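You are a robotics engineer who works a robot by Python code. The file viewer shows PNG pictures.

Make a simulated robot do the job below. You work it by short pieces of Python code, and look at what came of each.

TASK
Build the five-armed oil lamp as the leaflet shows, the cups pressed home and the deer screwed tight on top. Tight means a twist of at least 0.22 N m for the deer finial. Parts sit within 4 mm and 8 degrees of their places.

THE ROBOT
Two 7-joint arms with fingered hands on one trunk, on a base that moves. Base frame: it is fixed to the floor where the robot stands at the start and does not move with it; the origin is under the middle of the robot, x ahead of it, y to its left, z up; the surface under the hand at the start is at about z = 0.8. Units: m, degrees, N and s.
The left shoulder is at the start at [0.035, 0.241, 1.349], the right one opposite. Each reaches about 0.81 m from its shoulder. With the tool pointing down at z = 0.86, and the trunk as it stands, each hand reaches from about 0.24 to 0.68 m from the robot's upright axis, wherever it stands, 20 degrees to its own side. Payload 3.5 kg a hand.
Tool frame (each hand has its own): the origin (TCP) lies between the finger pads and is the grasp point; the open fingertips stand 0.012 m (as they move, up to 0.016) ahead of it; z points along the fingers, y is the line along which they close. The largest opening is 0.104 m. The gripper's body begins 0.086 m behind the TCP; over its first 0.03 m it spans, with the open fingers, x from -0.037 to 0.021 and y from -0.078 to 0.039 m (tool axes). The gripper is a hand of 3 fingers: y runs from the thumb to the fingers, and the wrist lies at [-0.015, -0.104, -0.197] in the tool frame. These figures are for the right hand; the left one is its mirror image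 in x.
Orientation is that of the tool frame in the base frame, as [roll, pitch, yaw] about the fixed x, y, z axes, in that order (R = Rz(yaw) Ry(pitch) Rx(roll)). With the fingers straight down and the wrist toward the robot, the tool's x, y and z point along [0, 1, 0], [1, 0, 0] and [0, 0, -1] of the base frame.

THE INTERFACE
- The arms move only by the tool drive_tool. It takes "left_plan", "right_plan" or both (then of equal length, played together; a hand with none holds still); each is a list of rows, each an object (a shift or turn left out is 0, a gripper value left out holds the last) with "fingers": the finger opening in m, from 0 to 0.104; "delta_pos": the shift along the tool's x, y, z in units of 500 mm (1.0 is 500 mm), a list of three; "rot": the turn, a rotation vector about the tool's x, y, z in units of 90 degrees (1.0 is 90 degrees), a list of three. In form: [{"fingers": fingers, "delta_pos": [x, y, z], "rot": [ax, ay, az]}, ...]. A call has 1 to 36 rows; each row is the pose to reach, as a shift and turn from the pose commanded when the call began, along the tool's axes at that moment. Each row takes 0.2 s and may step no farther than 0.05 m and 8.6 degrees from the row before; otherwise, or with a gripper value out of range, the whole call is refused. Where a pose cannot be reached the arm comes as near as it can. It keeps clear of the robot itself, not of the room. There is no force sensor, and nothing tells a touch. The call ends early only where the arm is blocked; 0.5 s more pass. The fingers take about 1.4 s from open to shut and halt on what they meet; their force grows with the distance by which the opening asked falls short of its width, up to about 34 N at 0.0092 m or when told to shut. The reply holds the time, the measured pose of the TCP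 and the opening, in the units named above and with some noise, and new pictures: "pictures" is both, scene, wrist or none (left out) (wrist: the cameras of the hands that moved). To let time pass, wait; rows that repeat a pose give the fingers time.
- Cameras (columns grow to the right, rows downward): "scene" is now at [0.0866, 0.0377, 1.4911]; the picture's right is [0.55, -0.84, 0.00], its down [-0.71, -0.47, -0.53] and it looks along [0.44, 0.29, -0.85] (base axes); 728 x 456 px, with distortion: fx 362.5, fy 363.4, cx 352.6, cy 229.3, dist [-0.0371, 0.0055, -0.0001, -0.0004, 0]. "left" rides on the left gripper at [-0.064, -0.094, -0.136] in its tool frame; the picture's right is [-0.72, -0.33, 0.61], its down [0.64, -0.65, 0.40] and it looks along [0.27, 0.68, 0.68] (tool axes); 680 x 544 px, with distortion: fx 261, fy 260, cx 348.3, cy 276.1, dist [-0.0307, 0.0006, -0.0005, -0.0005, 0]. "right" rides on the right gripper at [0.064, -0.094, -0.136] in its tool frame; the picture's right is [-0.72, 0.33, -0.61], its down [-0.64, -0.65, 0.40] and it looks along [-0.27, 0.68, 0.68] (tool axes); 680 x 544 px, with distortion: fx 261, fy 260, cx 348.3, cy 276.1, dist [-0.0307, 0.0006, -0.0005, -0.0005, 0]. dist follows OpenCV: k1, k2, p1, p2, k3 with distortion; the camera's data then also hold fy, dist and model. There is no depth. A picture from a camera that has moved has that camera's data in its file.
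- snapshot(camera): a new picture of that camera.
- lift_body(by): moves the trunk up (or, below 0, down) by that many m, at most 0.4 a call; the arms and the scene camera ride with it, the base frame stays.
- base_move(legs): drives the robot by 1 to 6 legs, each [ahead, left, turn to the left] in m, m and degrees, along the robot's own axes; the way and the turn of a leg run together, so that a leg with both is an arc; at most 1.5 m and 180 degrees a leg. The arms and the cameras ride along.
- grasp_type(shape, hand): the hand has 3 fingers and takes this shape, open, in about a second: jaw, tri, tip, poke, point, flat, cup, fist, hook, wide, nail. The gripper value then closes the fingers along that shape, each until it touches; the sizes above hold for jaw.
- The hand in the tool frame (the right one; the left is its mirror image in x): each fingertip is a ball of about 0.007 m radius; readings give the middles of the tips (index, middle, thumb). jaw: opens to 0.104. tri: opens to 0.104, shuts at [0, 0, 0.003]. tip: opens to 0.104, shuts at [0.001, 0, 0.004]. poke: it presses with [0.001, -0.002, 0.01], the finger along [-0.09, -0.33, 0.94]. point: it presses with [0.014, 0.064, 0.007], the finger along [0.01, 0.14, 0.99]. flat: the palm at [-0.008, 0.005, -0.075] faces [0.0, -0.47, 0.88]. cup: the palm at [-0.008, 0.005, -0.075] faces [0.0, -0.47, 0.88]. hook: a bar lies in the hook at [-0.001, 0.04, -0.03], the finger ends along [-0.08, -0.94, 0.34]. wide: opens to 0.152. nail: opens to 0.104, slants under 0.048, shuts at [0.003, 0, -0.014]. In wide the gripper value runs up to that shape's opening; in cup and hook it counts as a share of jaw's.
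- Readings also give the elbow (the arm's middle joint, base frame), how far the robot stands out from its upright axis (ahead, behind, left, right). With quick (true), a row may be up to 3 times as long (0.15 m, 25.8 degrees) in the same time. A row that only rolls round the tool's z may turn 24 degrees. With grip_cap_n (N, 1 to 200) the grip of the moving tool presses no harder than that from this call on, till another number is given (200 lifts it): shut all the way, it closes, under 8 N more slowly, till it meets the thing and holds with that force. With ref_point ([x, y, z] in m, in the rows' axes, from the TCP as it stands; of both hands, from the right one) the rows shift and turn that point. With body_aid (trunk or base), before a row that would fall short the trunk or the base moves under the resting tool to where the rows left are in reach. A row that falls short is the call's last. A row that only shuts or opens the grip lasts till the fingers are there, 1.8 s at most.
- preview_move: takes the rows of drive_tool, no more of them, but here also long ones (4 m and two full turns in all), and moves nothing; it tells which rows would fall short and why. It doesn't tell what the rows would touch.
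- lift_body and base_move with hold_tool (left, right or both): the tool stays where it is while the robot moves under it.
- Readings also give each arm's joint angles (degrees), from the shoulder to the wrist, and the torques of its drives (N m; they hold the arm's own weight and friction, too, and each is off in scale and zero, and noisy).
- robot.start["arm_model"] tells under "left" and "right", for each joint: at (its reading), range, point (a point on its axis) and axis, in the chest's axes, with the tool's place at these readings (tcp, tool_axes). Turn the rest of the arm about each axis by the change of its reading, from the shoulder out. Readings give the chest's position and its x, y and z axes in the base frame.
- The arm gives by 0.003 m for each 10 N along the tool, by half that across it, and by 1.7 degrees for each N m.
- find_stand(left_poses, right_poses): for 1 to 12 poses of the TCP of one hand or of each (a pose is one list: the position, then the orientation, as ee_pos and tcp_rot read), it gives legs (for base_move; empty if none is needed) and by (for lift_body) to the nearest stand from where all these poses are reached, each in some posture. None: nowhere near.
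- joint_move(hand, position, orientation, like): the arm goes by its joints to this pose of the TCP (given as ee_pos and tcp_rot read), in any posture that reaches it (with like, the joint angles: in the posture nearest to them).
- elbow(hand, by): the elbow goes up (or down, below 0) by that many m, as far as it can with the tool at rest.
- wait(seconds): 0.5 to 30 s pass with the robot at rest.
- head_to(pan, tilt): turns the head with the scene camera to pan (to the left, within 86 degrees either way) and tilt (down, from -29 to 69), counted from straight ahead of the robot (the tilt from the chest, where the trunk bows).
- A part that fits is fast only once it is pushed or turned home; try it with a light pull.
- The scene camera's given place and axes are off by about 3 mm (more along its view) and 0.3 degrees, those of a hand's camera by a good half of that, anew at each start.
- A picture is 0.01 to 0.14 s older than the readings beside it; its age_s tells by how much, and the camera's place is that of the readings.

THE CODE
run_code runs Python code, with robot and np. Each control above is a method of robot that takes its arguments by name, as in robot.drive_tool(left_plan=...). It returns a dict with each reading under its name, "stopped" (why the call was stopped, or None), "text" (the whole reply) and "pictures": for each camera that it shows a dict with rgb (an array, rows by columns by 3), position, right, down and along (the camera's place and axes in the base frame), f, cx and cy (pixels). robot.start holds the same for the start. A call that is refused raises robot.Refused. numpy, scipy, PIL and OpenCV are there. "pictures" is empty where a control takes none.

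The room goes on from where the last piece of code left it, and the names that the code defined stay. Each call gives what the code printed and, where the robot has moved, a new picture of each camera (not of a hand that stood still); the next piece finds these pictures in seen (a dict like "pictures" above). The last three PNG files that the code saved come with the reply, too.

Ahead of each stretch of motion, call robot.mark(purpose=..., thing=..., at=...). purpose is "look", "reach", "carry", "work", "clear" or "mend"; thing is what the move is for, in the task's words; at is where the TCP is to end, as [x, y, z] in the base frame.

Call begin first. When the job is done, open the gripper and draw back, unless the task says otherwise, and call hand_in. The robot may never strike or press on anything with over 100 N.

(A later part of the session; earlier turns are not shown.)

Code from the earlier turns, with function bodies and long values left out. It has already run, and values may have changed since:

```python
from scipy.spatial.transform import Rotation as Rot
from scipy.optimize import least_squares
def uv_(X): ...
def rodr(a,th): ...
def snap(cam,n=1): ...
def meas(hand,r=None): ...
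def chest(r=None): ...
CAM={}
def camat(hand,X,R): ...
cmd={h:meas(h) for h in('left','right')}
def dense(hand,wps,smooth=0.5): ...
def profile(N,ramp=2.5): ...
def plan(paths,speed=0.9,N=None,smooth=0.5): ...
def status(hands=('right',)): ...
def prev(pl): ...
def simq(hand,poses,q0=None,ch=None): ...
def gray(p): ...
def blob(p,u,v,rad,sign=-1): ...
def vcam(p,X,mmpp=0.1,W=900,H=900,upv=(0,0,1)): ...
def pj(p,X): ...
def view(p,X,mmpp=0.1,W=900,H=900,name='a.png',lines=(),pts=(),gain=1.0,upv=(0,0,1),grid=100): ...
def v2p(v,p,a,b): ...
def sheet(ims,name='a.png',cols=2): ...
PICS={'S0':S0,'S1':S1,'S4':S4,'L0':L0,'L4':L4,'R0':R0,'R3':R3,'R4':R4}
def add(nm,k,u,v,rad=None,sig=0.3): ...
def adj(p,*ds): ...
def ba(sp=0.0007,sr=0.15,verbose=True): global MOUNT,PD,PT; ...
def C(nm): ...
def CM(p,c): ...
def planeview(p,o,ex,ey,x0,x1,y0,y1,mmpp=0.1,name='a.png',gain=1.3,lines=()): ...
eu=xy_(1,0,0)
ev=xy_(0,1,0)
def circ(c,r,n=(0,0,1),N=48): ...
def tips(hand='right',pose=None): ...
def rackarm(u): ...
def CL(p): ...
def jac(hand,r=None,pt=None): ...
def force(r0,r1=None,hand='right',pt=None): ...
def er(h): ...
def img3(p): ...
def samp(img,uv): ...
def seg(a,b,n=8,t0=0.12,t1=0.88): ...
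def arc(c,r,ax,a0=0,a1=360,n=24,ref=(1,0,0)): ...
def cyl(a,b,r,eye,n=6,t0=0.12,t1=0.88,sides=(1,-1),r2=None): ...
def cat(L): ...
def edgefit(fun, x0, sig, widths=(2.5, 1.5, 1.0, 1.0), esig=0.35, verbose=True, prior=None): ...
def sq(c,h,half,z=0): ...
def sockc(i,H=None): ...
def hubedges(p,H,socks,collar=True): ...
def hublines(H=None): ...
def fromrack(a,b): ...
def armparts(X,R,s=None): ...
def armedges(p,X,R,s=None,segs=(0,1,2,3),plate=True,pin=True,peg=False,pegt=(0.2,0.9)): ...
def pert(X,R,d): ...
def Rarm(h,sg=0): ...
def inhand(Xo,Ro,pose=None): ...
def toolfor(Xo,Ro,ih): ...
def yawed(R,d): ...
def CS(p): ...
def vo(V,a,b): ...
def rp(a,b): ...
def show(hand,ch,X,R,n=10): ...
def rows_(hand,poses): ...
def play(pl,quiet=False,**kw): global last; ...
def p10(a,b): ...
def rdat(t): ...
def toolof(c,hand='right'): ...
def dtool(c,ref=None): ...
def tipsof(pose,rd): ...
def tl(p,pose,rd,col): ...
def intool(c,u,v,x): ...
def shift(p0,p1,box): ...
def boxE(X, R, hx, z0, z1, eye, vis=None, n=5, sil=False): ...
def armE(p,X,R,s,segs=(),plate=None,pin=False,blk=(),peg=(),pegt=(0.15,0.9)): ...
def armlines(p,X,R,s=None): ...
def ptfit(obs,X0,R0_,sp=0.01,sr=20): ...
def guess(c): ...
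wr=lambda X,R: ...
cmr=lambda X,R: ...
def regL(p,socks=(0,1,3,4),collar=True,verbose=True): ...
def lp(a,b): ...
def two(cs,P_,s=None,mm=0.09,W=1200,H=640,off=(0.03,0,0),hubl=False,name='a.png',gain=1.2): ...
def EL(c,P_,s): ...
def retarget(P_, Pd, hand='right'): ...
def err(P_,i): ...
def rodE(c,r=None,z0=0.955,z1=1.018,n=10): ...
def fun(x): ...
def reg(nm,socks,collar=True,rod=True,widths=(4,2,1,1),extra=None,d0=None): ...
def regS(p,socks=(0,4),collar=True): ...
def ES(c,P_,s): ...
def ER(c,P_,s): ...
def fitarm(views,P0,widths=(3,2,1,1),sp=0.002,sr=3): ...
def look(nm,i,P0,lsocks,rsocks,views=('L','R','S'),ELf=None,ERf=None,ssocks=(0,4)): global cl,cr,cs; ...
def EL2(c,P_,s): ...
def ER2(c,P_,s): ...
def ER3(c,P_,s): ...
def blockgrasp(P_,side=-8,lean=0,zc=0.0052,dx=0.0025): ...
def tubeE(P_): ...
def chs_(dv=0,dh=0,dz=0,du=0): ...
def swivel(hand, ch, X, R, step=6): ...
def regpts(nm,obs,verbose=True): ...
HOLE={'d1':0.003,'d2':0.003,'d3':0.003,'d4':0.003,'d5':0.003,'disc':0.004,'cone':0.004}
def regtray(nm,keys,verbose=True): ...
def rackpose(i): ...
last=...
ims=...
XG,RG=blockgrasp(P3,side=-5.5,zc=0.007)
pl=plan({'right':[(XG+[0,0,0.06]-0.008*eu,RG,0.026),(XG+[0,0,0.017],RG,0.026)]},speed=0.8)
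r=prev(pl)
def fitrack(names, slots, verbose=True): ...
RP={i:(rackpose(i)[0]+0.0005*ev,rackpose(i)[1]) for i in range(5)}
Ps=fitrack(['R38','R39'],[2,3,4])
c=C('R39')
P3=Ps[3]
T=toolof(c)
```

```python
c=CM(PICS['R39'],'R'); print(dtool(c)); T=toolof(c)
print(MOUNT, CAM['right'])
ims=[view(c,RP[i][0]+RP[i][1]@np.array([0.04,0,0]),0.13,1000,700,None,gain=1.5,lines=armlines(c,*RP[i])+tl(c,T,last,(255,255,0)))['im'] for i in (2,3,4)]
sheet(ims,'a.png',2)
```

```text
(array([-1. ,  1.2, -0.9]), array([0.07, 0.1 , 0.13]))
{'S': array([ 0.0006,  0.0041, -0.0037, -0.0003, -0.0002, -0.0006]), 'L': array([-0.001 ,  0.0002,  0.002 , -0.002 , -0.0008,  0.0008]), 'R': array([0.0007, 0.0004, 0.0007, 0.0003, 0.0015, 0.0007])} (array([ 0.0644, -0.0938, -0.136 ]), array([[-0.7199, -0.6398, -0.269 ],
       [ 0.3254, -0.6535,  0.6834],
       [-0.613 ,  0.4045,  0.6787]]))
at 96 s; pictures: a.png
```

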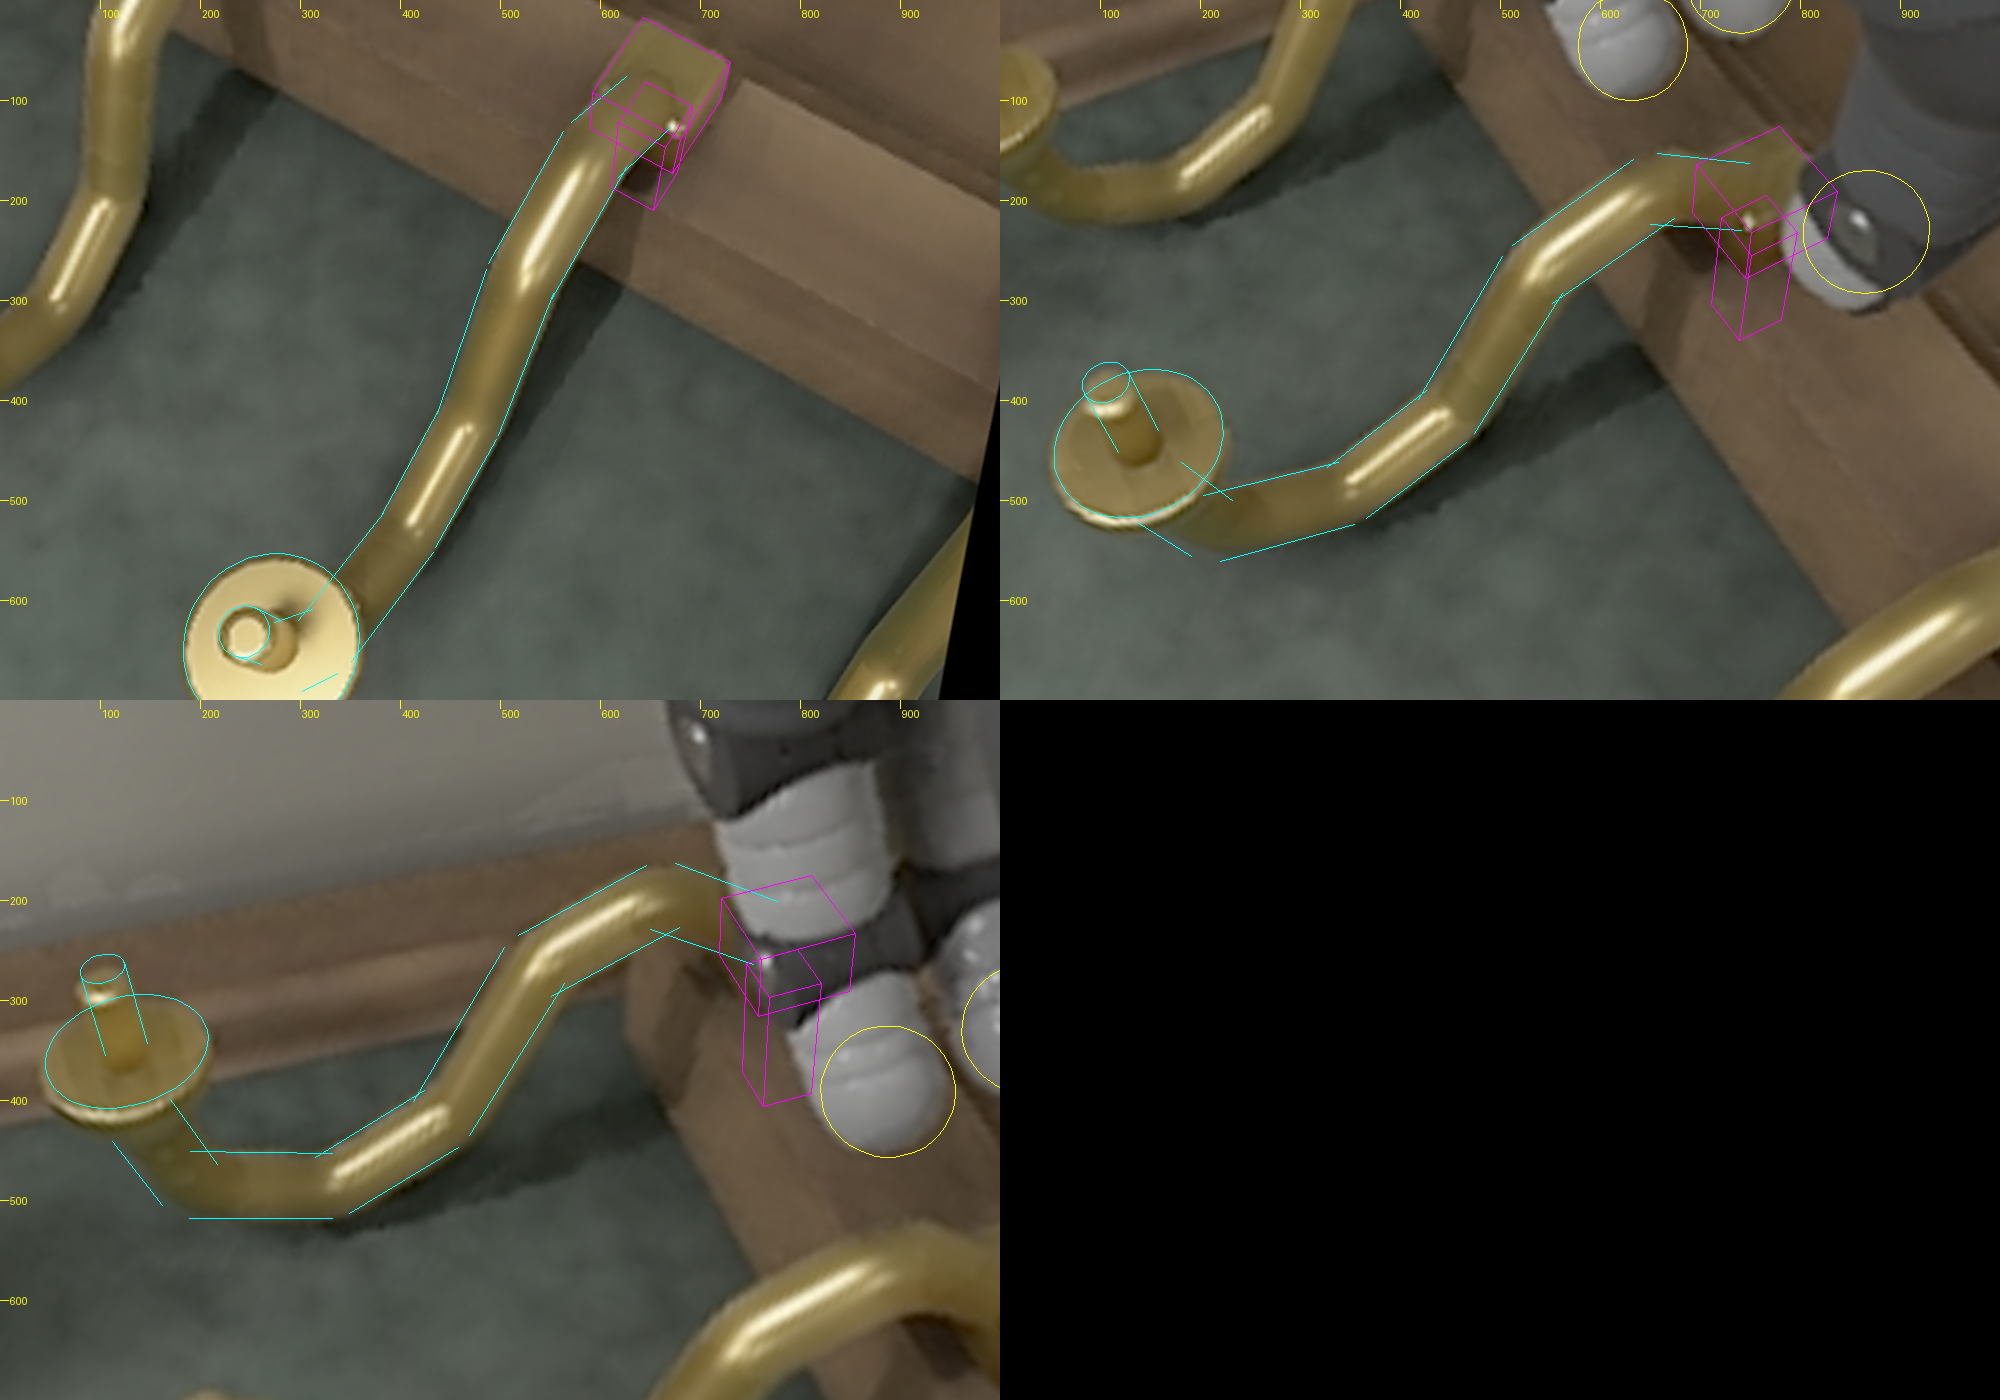

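```python
def edgefit(fun,x0,sig,widths=(2.5,1.5,1.0,1.0),esig=0.45,verbose=True,prior=None):
    x=np.array(x0,float);sig=np.array(sig,float);xp=np.array(x0 if prior is None else prior,float)
    for wd_ in widths:
        tg=[]
        for p,Pn,T in fun(x):
            uv=pj(p,Pn);t=pj(p,Pn+1e-4*T)-uv;t/=np.linalg.norm(t,axis=1)[:,None];n=np.c_[-t[:,1],t[:,0]]
            s=np.arange(-wd_-0.5,wd_+0.51,0.125); I=0; im=np.sqrt(np.clip(img3(p),0,None))*16
            for o in(-0.8,0,0.8): I=I+samp(im,(uv+o*t)[:,None,:]+s[None,:,None]*n[:,None,:])/3
            g=np.linalg.norm(I[:,8:]-I[:,:-8],axis=2);sc=s[4:-4]; k=np.argmax(g*np.exp(-0.5*(sc/(1.5*wd_))**2),axis=1)
            gm=g[np.arange(len(k)),k]; w=np.clip((gm-5)/20,0,1)*((k>0)&(k<len(sc)-1))
            H,W=im.shape[:2]; w=w*((uv[:,0]>2)&(uv[:,0]<W-3)&(uv[:,1]>2)&(uv[:,1]<H-3))
            tg.append((uv+sc[k][:,None]*n,n,w))
        fs=1.5*max(1,wd_/1.5)
        def raw(y):
            xx=xp+y*sig; return np.concatenate([((pj(p,Pn)-q)*n).sum(1)*w/esig for (p,Pn,T),(q,n,w) in zip(fun(xx),tg)])
        def f(y):
            e=raw(y); return np.r_[np.sign(e)*fs*np.sqrt(np.log1p((e/fs)**2)),y]
        s=least_squares(f,(x-xp)/sig); x=xp+s.x*sig
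    sd=np.sqrt(np.diag(np.linalg.pinv(s.jac.T@s.jac)))*sig
    if verbose: print('edge rms px %.2f'%(np.sqrt(np.mean(raw(s.x)**2))*esig),'used',[('%.0f/%d'%(w.sum(),len(w))) for q,n,w in tg],'max prior dev %.1f'%np.abs(s.x).max())
    return x,sd
PD.pop('R39',None)
Ps=fitrack(['R38','R39'],[2,3,4]); c=C('R39'); print(dtool(c))
P3=Ps[3]; T=toolof(c)
print('tips in arm frame',[(1000*P3[1].T@(t-P3[0])).round(1) for t in tipsof(T,last)])
ims=[view(c,Ps[i][0]+Ps[i][1]@np.array([0.04,0,0]),0.13,1000,700,None,gain=1.5,lines=armlines(c,*Ps[i])+tl(c,T,last,(255,255,0)))['im'] for i in (2,3)]
sheet(ims,'a.png',2)
```

```text
edge rms px 0.35 used ['59/68', '52/68', '62/68', '58/68', '61/68', '58/68'] max prior dev 2.6
2 [ 0.7062 -0.2988  0.8384] [-0.   1.5]
3 [ 0.7677 -0.2987  0.839 ] [0.3 0.6]
4 [ 0.8296 -0.2991  0.8383] [-0.1  0.7]
(array([ 1.4,  1.5, -3.1]), array([0.11, 0.42, 0.2 ]))
tips in arm frame [array([  8.6, -20.5,  19.1]), array([ -8.7, -21.9,  20.7]), array([ 2.1, 19.9, 20.7])]
at 96 s; pictures: a.png
```

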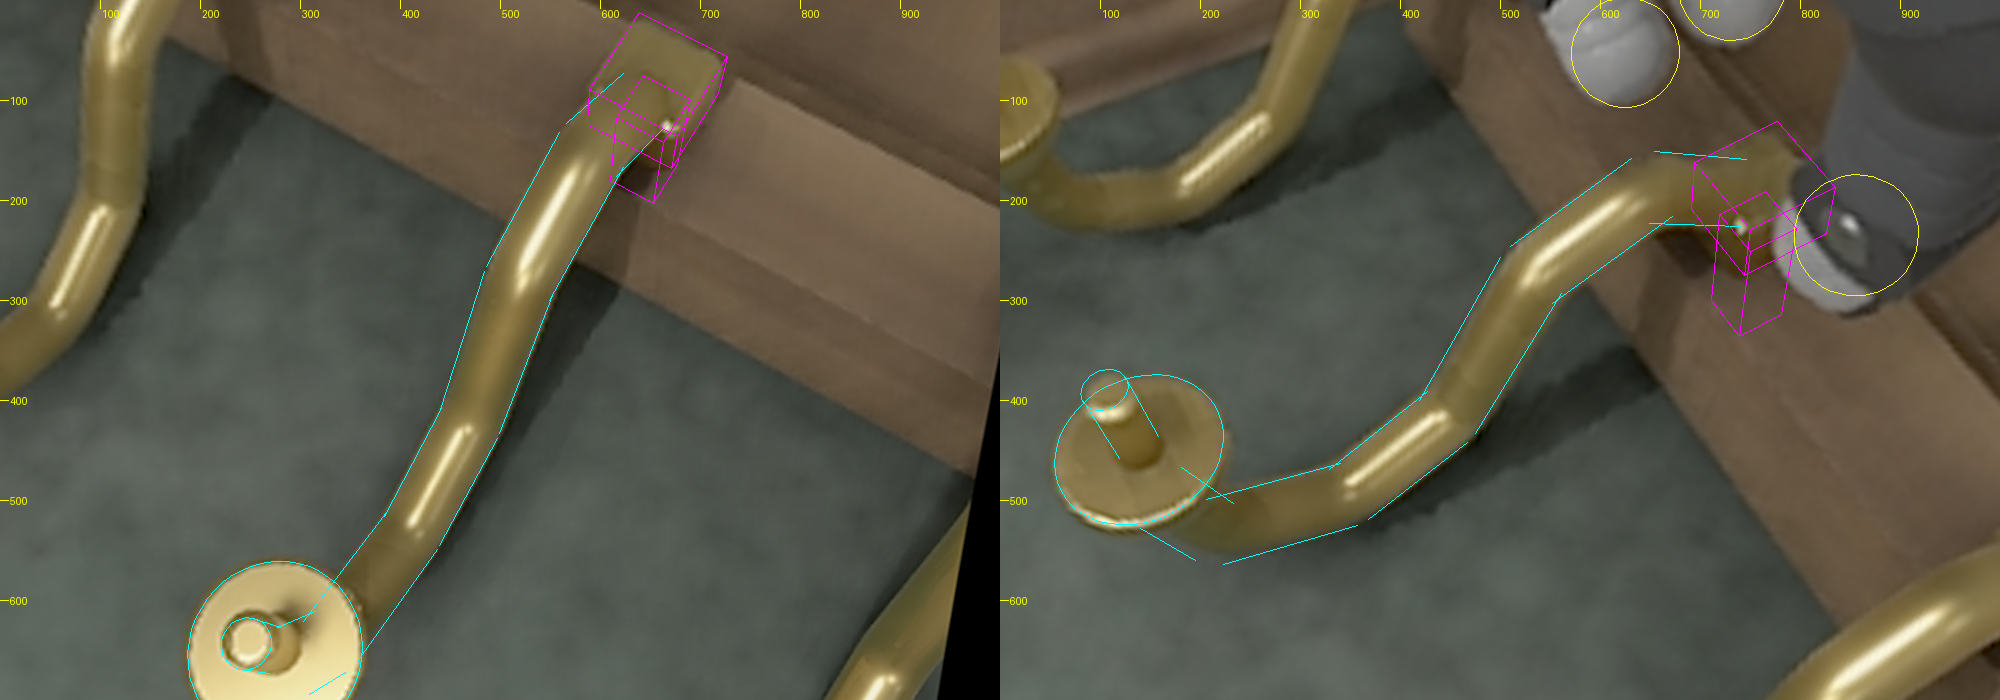

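```python
r0=last
Xd=cmd['right'][0]+[0,0,-0.014]-0.0004*eu
pl=plan({'right':[(Xd,RG,0.022)]},N=3); play(pl)
print(force(r0))
PICS['R40']=snap('right',5)
c=CM(PICS['R40'],'R'); print(dtool(c)); T=toolof(c)
print('tips in arm frame (raw)',[(1000*RP[3][1].T@(t-RP[3][0])).round(1) for t in tipsof(T,last)])
ims=[view(c,RP[i][0]+RP[i][1]@np.array([0.03,0,0]),0.11,1000,800,None,gain=1.5,lines=armlines(c,*RP[i])+tl(c,T,last,(255,255,0)))['im'] for i in (2,3)]
sheet(ims,'a.png',2)
```

```text
right pos [ 0.821  -0.0289  0.8506] meas-cmd mm [ 0.6  0.2 -0.8] rot [0.09 0.03 0.2 ] w 0.0222 q [-4.3, 59.8, 30.0, 66.2, 47.3, -54.5, 0.0] tq [3.51, 14.24, 5.96, 2.49, 0.02, 0.8, -0.06] elbow [0.4456, -0.116, 1.0546]
t 96.9 chest [0.0213, 0.1647, 1.2007] stopped None
(array([ 0.0919, -0.3511,  0.6349]), array([ 0.6692,  0.2085, -0.1009, -0.2244,  0.0064, -0.0063, -0.0015]))
(array([ 0.1,  0.9, -0.3]), array([0.07, 0.1 , 0.17]))
tips in arm frame (raw) [array([ 10.6, -18. ,   8.9]), array([ -7.8, -17.9,   9.6]), array([ 4. , 17.5, 10.2])]
at 97 s; pictures: scene, right, a.png
```

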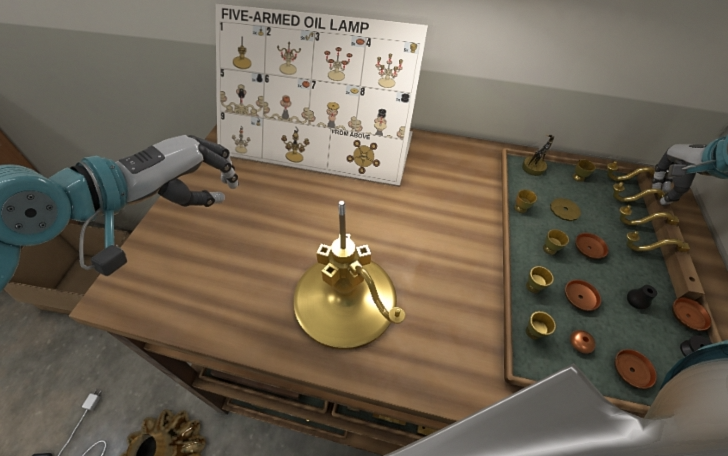

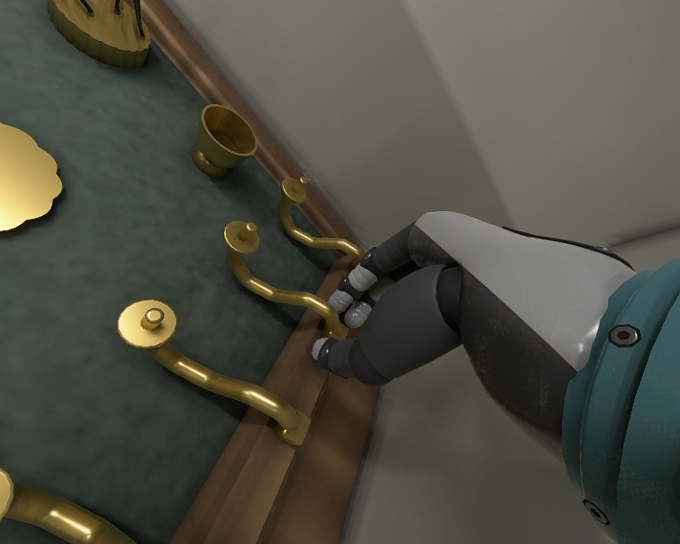

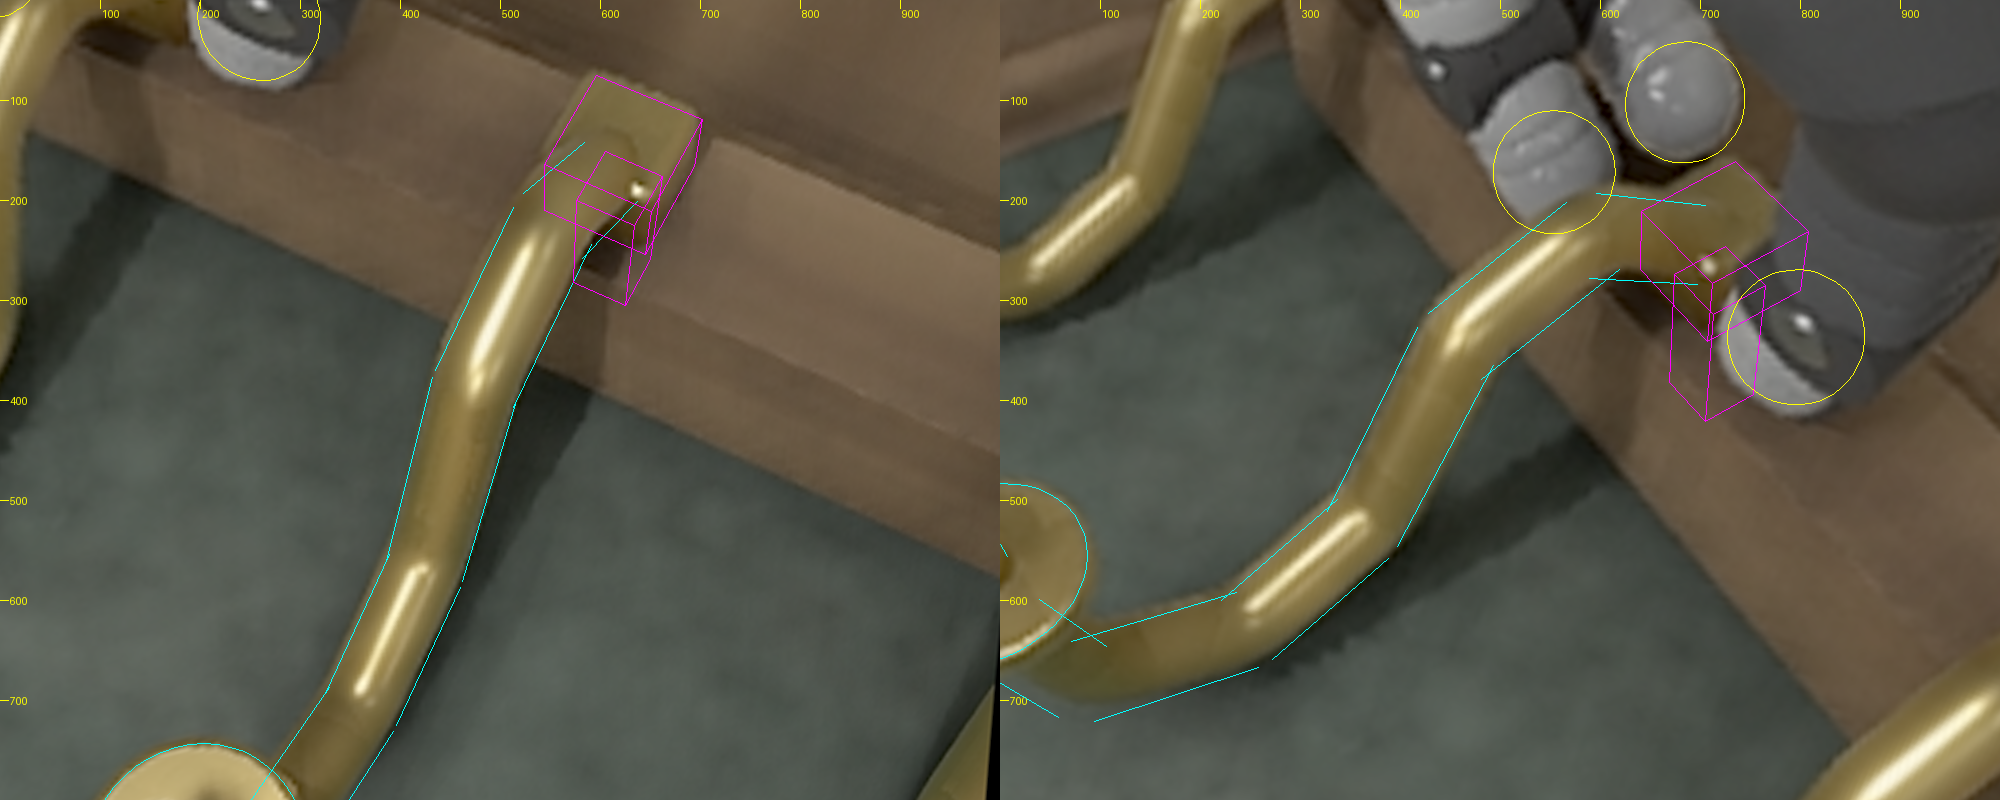

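```python
PD.pop('R39',None);PD.pop('R40',None)
Ps=fitrack(['R38','R39','R40'],[2,3,4]); c=C('R40'); print(dtool(c),dtool(C('R39')))
P3=Ps[3]; T=toolof(c)
print('tips in arm frame',[(1000*P3[1].T@(t-P3[0])).round(1) for t in tipsof(T,last)])
ims=[view(C(n),Ps[i][0]+Ps[i][1]@np.array([0.005,0,0.005]),0.05,800,700,None,gain=1.6,lines=armlines(C(n),*Ps[i]))['im'] for n in('R39','R40') for i in (2,3)]
sheet(ims,'a.png',2)
```

```text
edge rms px 0.34 used ['59/68', '52/68', '61/68', '59/68', '61/68', '58/68', '60/68', '58/68', '56/68'] max prior dev 3.1
2 [ 0.7063 -0.299   0.8387] [-0.1  2.2]
3 [ 0.7676 -0.2988  0.8394] [0.2 0.8]
4 [ 0.8295 -0.2992  0.8383] [-0.1  0.7]
(array([ 1.8,  1.4, -2.6]), array([0.07, 0.41, 0.24])) (array([ 2. ,  1.7, 10.6]), array([0.08, 0.43, 0.19]))
tips in arm frame [array([ 10.9, -18.9,   5.5]), array([ -7.6, -18.7,   6. ]), array([ 4.3, 16.6,  6.9])]
at 97 s; pictures: a.png
```

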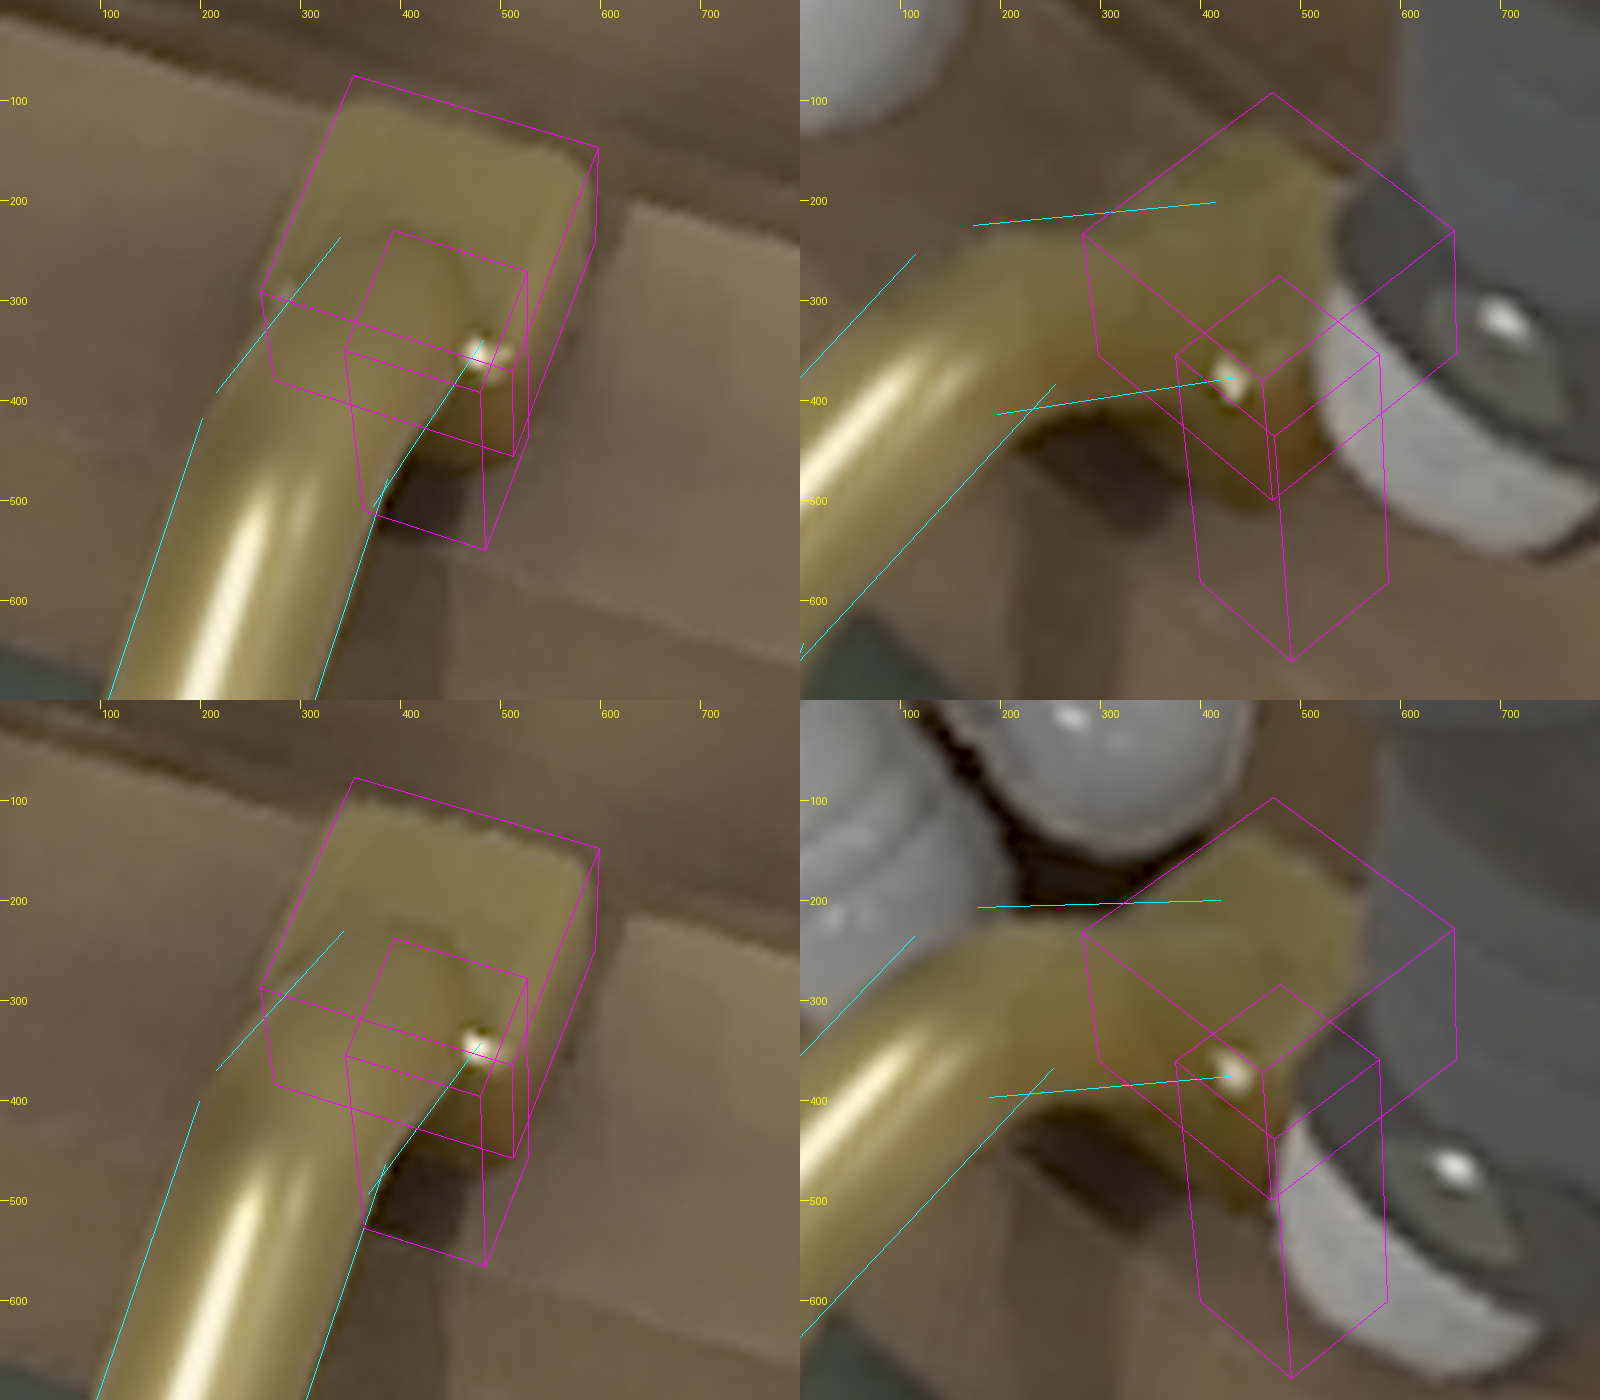

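```python
r0=last
Xd=cmd['right'][0]+[0,0,-0.0012]-0.0003*eu
play({'right':[(Xd,RG,0.022),(Xd,RG,0.0),(Xd,RG,0.0)]},grip_cap_n=12)
print(force(r0)); print(last['right_fingertips'])
PICS['R41']=snap('right',5)
c=CM(PICS['R41'],'R'); print(dtool(c)); T=toolof(c)
print('tips in arm frame (raw)',[(1000*RP[3][1].T@(t-RP[3][0])).round(1) for t in tipsof(T,last)])
ims=[view(c,RP[i][0]+RP[i][1]@np.array([0.03,0,0]),0.13,1000,800,None,gain=1.5,lines=armlines(c,*RP[i])+tl(c,T,last,(255,255,0)))['im'] for i in (2,3)]
sheet(ims,'a.png',2)
```

```text
right pos [ 0.8198 -0.0285  0.8488] meas-cmd mm [-0.3  0.7 -1.4] rot [ 0.13 -0.06  0.22] w 0.0086 q [-4.5, 59.7, 30.1, 66.3, 47.3, -54.3, -0.1] tq [3.21, 14.74, 5.61, 1.84, -0.04, 0.4, -0.11] elbow [0.4446, -0.1128, 1.0563]
t 98.4 chest [0.0214, 0.1648, 1.2007] stopped None
(array([ 2.0223,  1.0969, -0.5222]), array([ 0.2706,  0.7445, -0.24  , -0.3079,  0.0234,  0.0001, -0.011 ]))
[[0.0058, 0.0098, 0.0049], [-0.0114, 0.0122, 0.0037], [0.0002, -0.0119, 0.0017]]
(array([ 1.2,  1.8, -0.8]), array([0.07, 0.06, 0.18]))
tips in arm frame (raw) [array([  9.7, -10.8,   6.2]), array([ -7.3, -13.3,   9. ]), array([ 4.4, 10.8,  9.9])]
at 98 s; pictures: scene, right, a.png
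```

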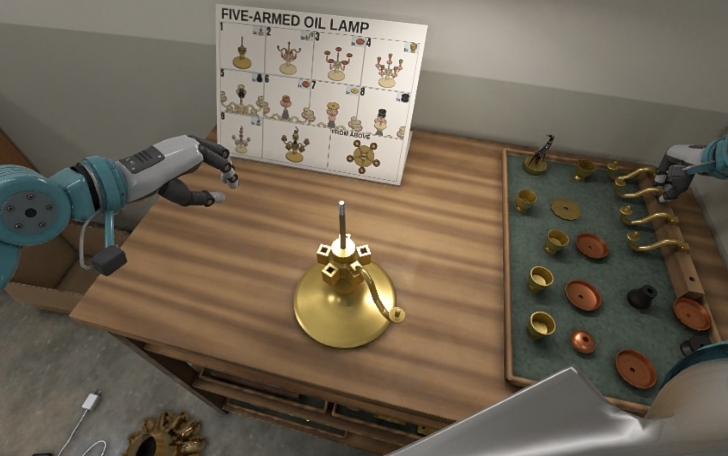

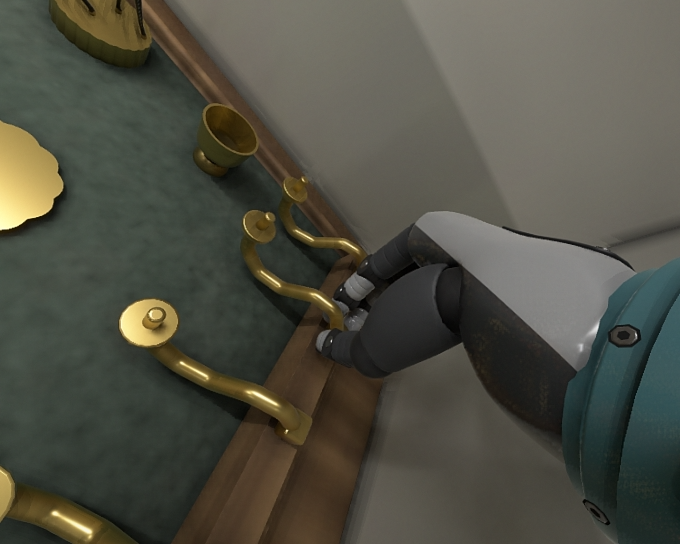

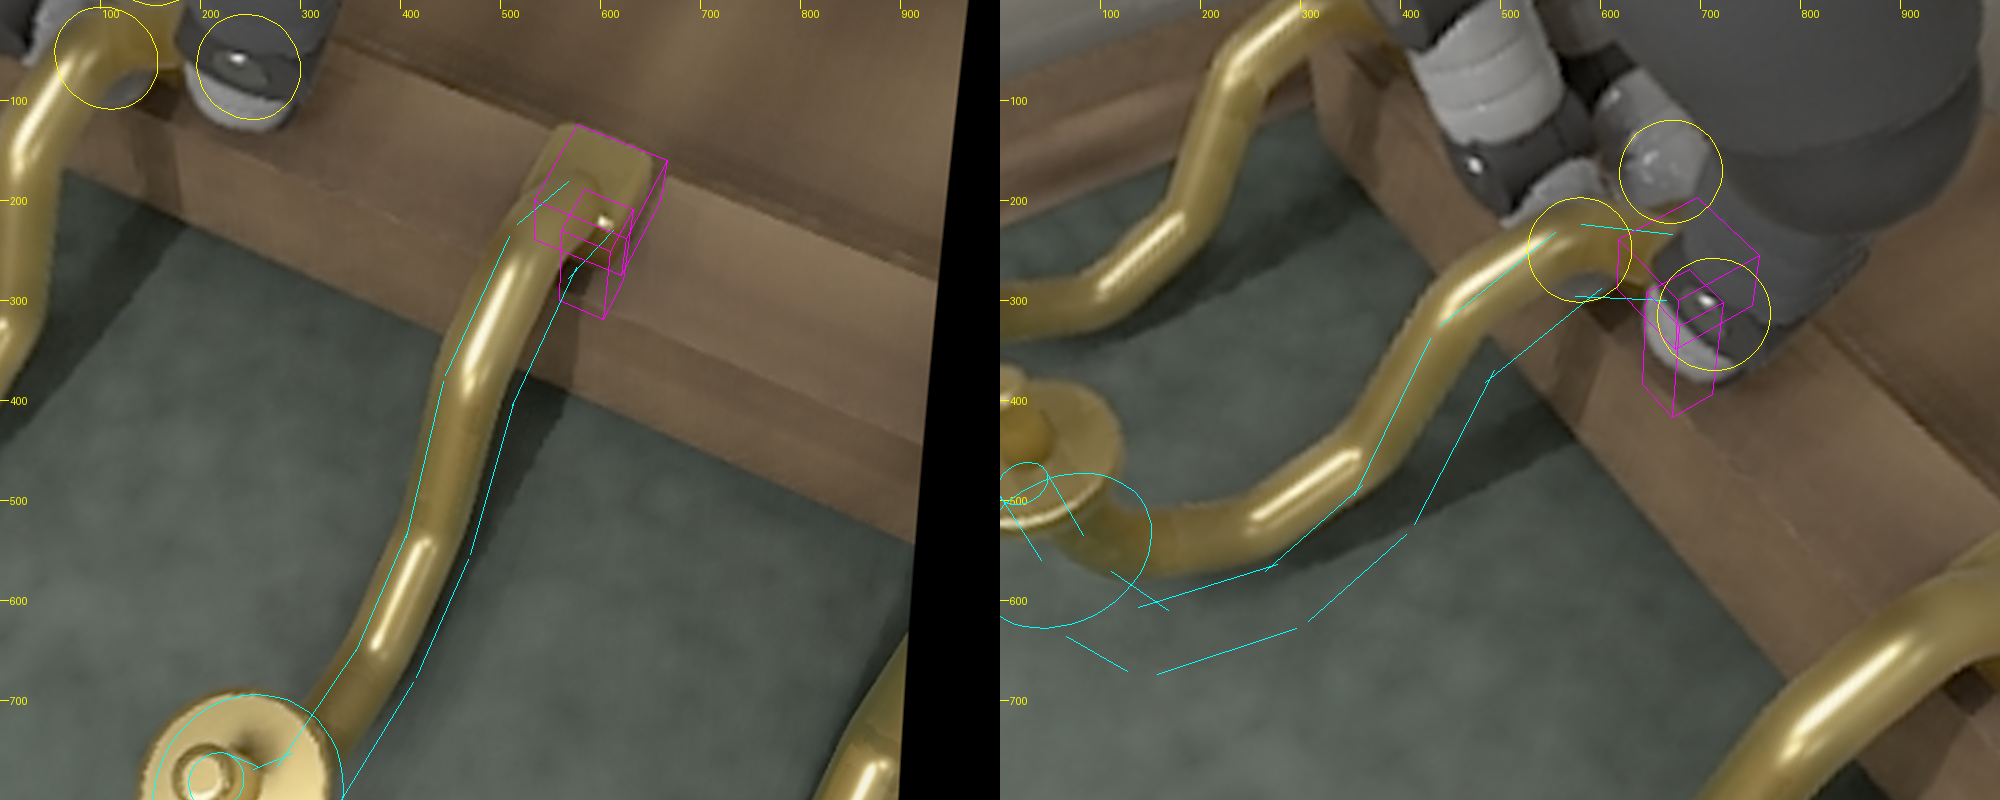

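```python
def regarms(nm,Ps,extra=None):
    c0_=CM(PICS[nm],nm[0])
    def fun(x):
        c=adj(c0_,x); return [(c,*tubeE(P_)(c)[0]) for P_ in Ps]
    d,sd=edgefit(fun,np.zeros(6),np.array([0.001]*3+[np.radians(0.1)]*3),widths=(4,2,1,1),esig=0.8); PD[nm]=d; return C(nm)
RP[2]=(rackpose(2)[0]+0.0005*ev,Rarm(109,4.5)); 
c=regarms('R41',[RP[2],RP[4]]); print(dtool(c))
PICS['S41']=snap('scene',8); cs=regtray('S41',['d1','d2','d3','disc','d5'])
PICS['L41']=snap('left',8)
sheet([view(cs,RP[3][0]+0.04*ev,0.2,900,600,None,gain=1.5,lines=armlines(cs,*RP[3])+armlines(cs,*RP[2]))['im'],view(c,RP[3][0]+0.04*ev,0.15,900,600,None,gain=1.5,lines=armlines(c,*RP[3]))['im'],view(c,RP[3][0]+0.01*ev,0.06,900,600,None,gain=1.7)['im']],'a.png',2)
```

```text
edge rms px 0.31 used ['19/68', '54/68'] max prior dev 1.1
(array([ 0.2,  1.5, -0.3]), array([0.07, 0.09, 0.25]))
S41 [ 0.1 -0.1  0.3] [ 0.02 -0.01  0.01] {'d1': [0.0, 0.0], 'd2': [0.1, -0.0], 'd3': [-0.1, -0.0], 'disc': [-0.1, 0.0]}
at 98 s; pictures: a.png
```

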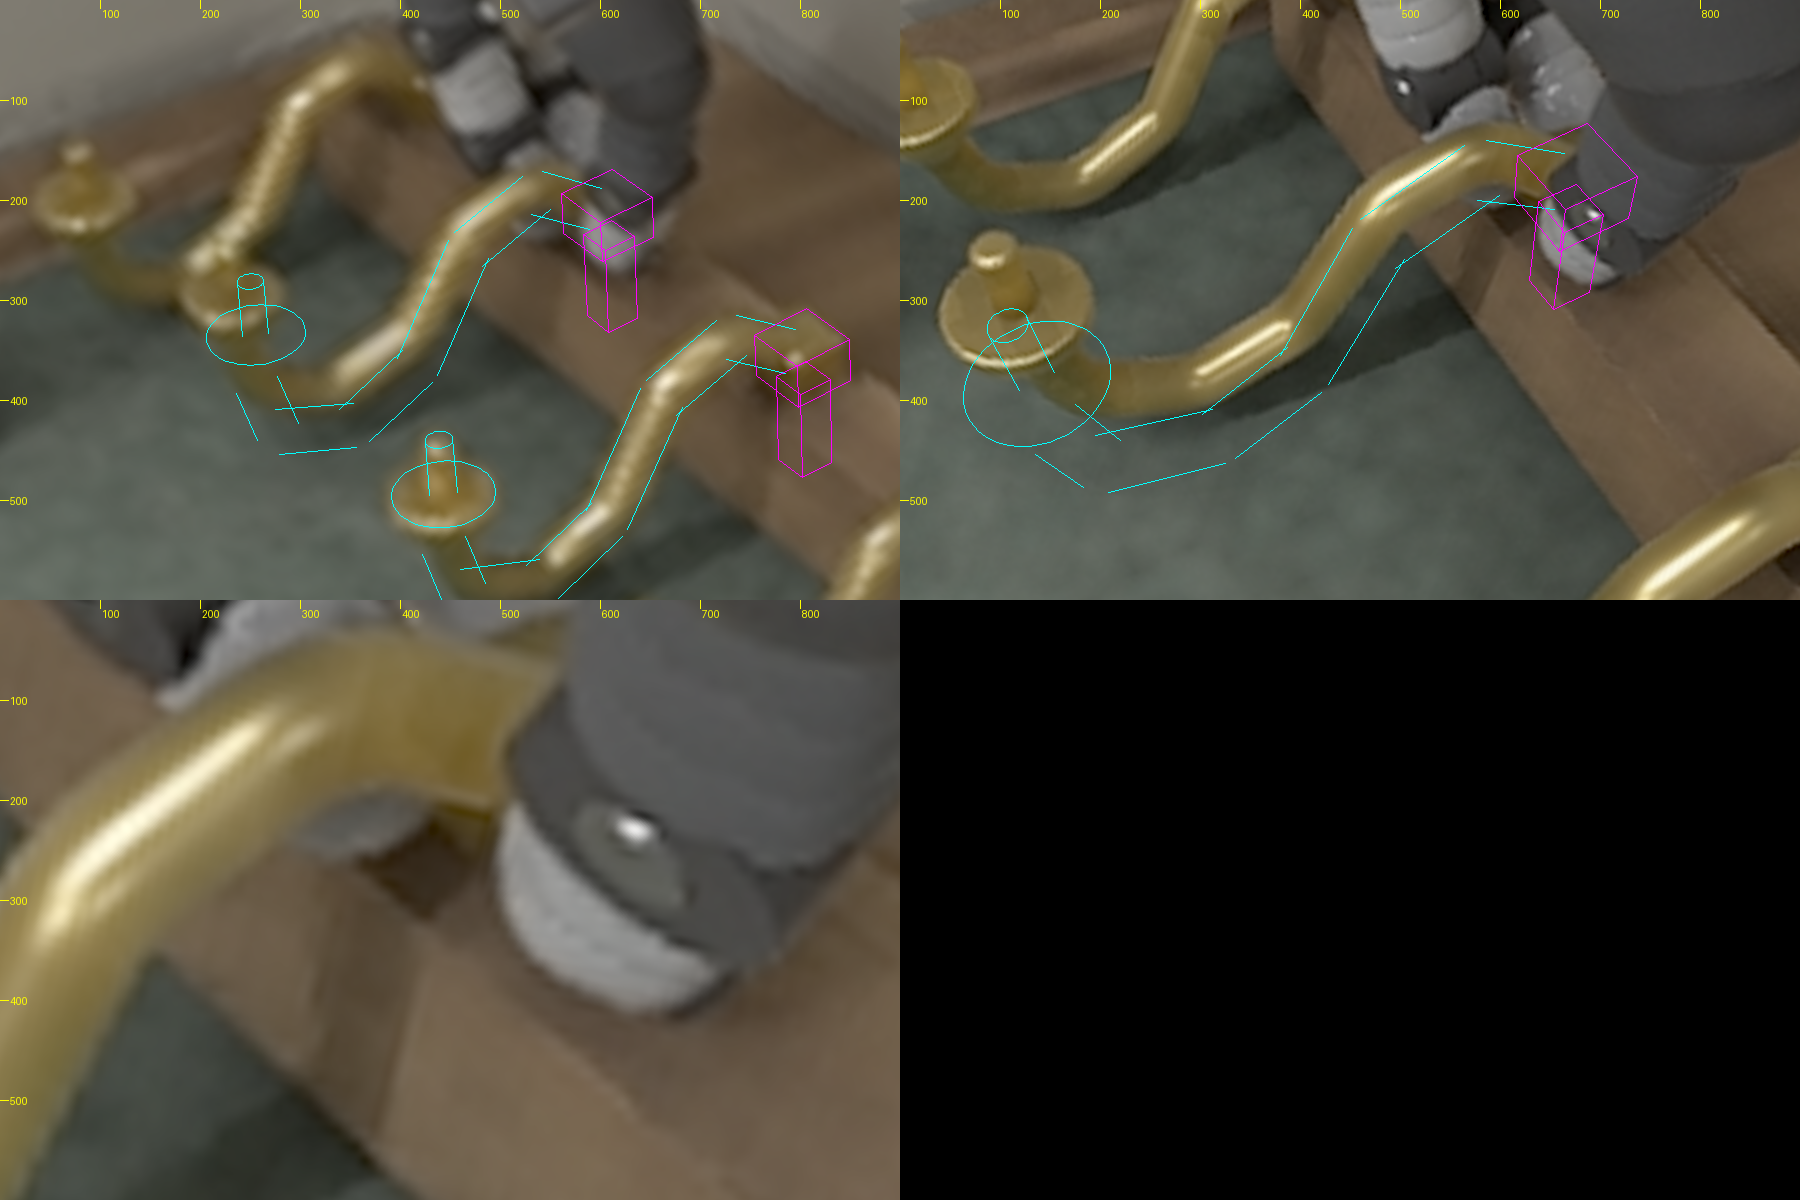

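```python
def EA(c,P_,s): return (c,*armE(c,*P_,s,segs=[1,2,3,(4,0.1,0.9,(1,-1)),(5,0.05,0.4,(1,-1))],plate=(0,360),pin=True))
def ES2(c,P_,s): return (c,*armE(c,*P_,s,segs=[1,2,3,(4,0.1,0.9,(1,-1))],plate=(0,360)))
cL=CM(PICS['L41'],'L')
for sg0,h0 in((-2,108),(0,105),(-3,110)):
    P0=(RP[3][0],Rarm(h0,sg0))
    Pn=fitarm([(c,EA),(cs,ES2)],P0,widths=(5,3,2,1,1),sp=0.0015,sr=4)
    print(uv_(Pn[0]),Rot.from_matrix(Pn[1]).as_euler('xyz',degrees=True).round(1))
T=toolof(c)
print('tips in arm frame',[(1000*Pn[1].T@(t-Pn[0])).round(1) for t in tipsof(T,last)])
sheet([view(k,RP[3][0]+0.04*ev,0.15,900,600,None,gain=1.5,lines=armlines(k,*Pn))['im'] for k in (cs,c,cL)],'a.png',2)
```

```text
edge rms px 0.34 used ['63/92', '57/68'] max prior dev 1.8
[ 0.7655 -0.2982  0.837 ] [ -3.8   0.2 100.9]
edge rms px 0.32 used ['65/92', '54/68'] max prior dev 1.1
[ 0.7653 -0.2983  0.8375] [ -4.2   0.5 100.6]
edge rms px 0.38 used ['33/92', '45/68'] max prior dev 3.3
[ 0.7679 -0.2937  0.8351] [  4.1  -9.5 112.2]
tips in arm frame [array([ 6.4, -8.1,  8.6]), array([-9.6, -9.1, 15.5]), array([ 3.2, 14.1, 11.7])]
at 98 s; pictures: a.png
```

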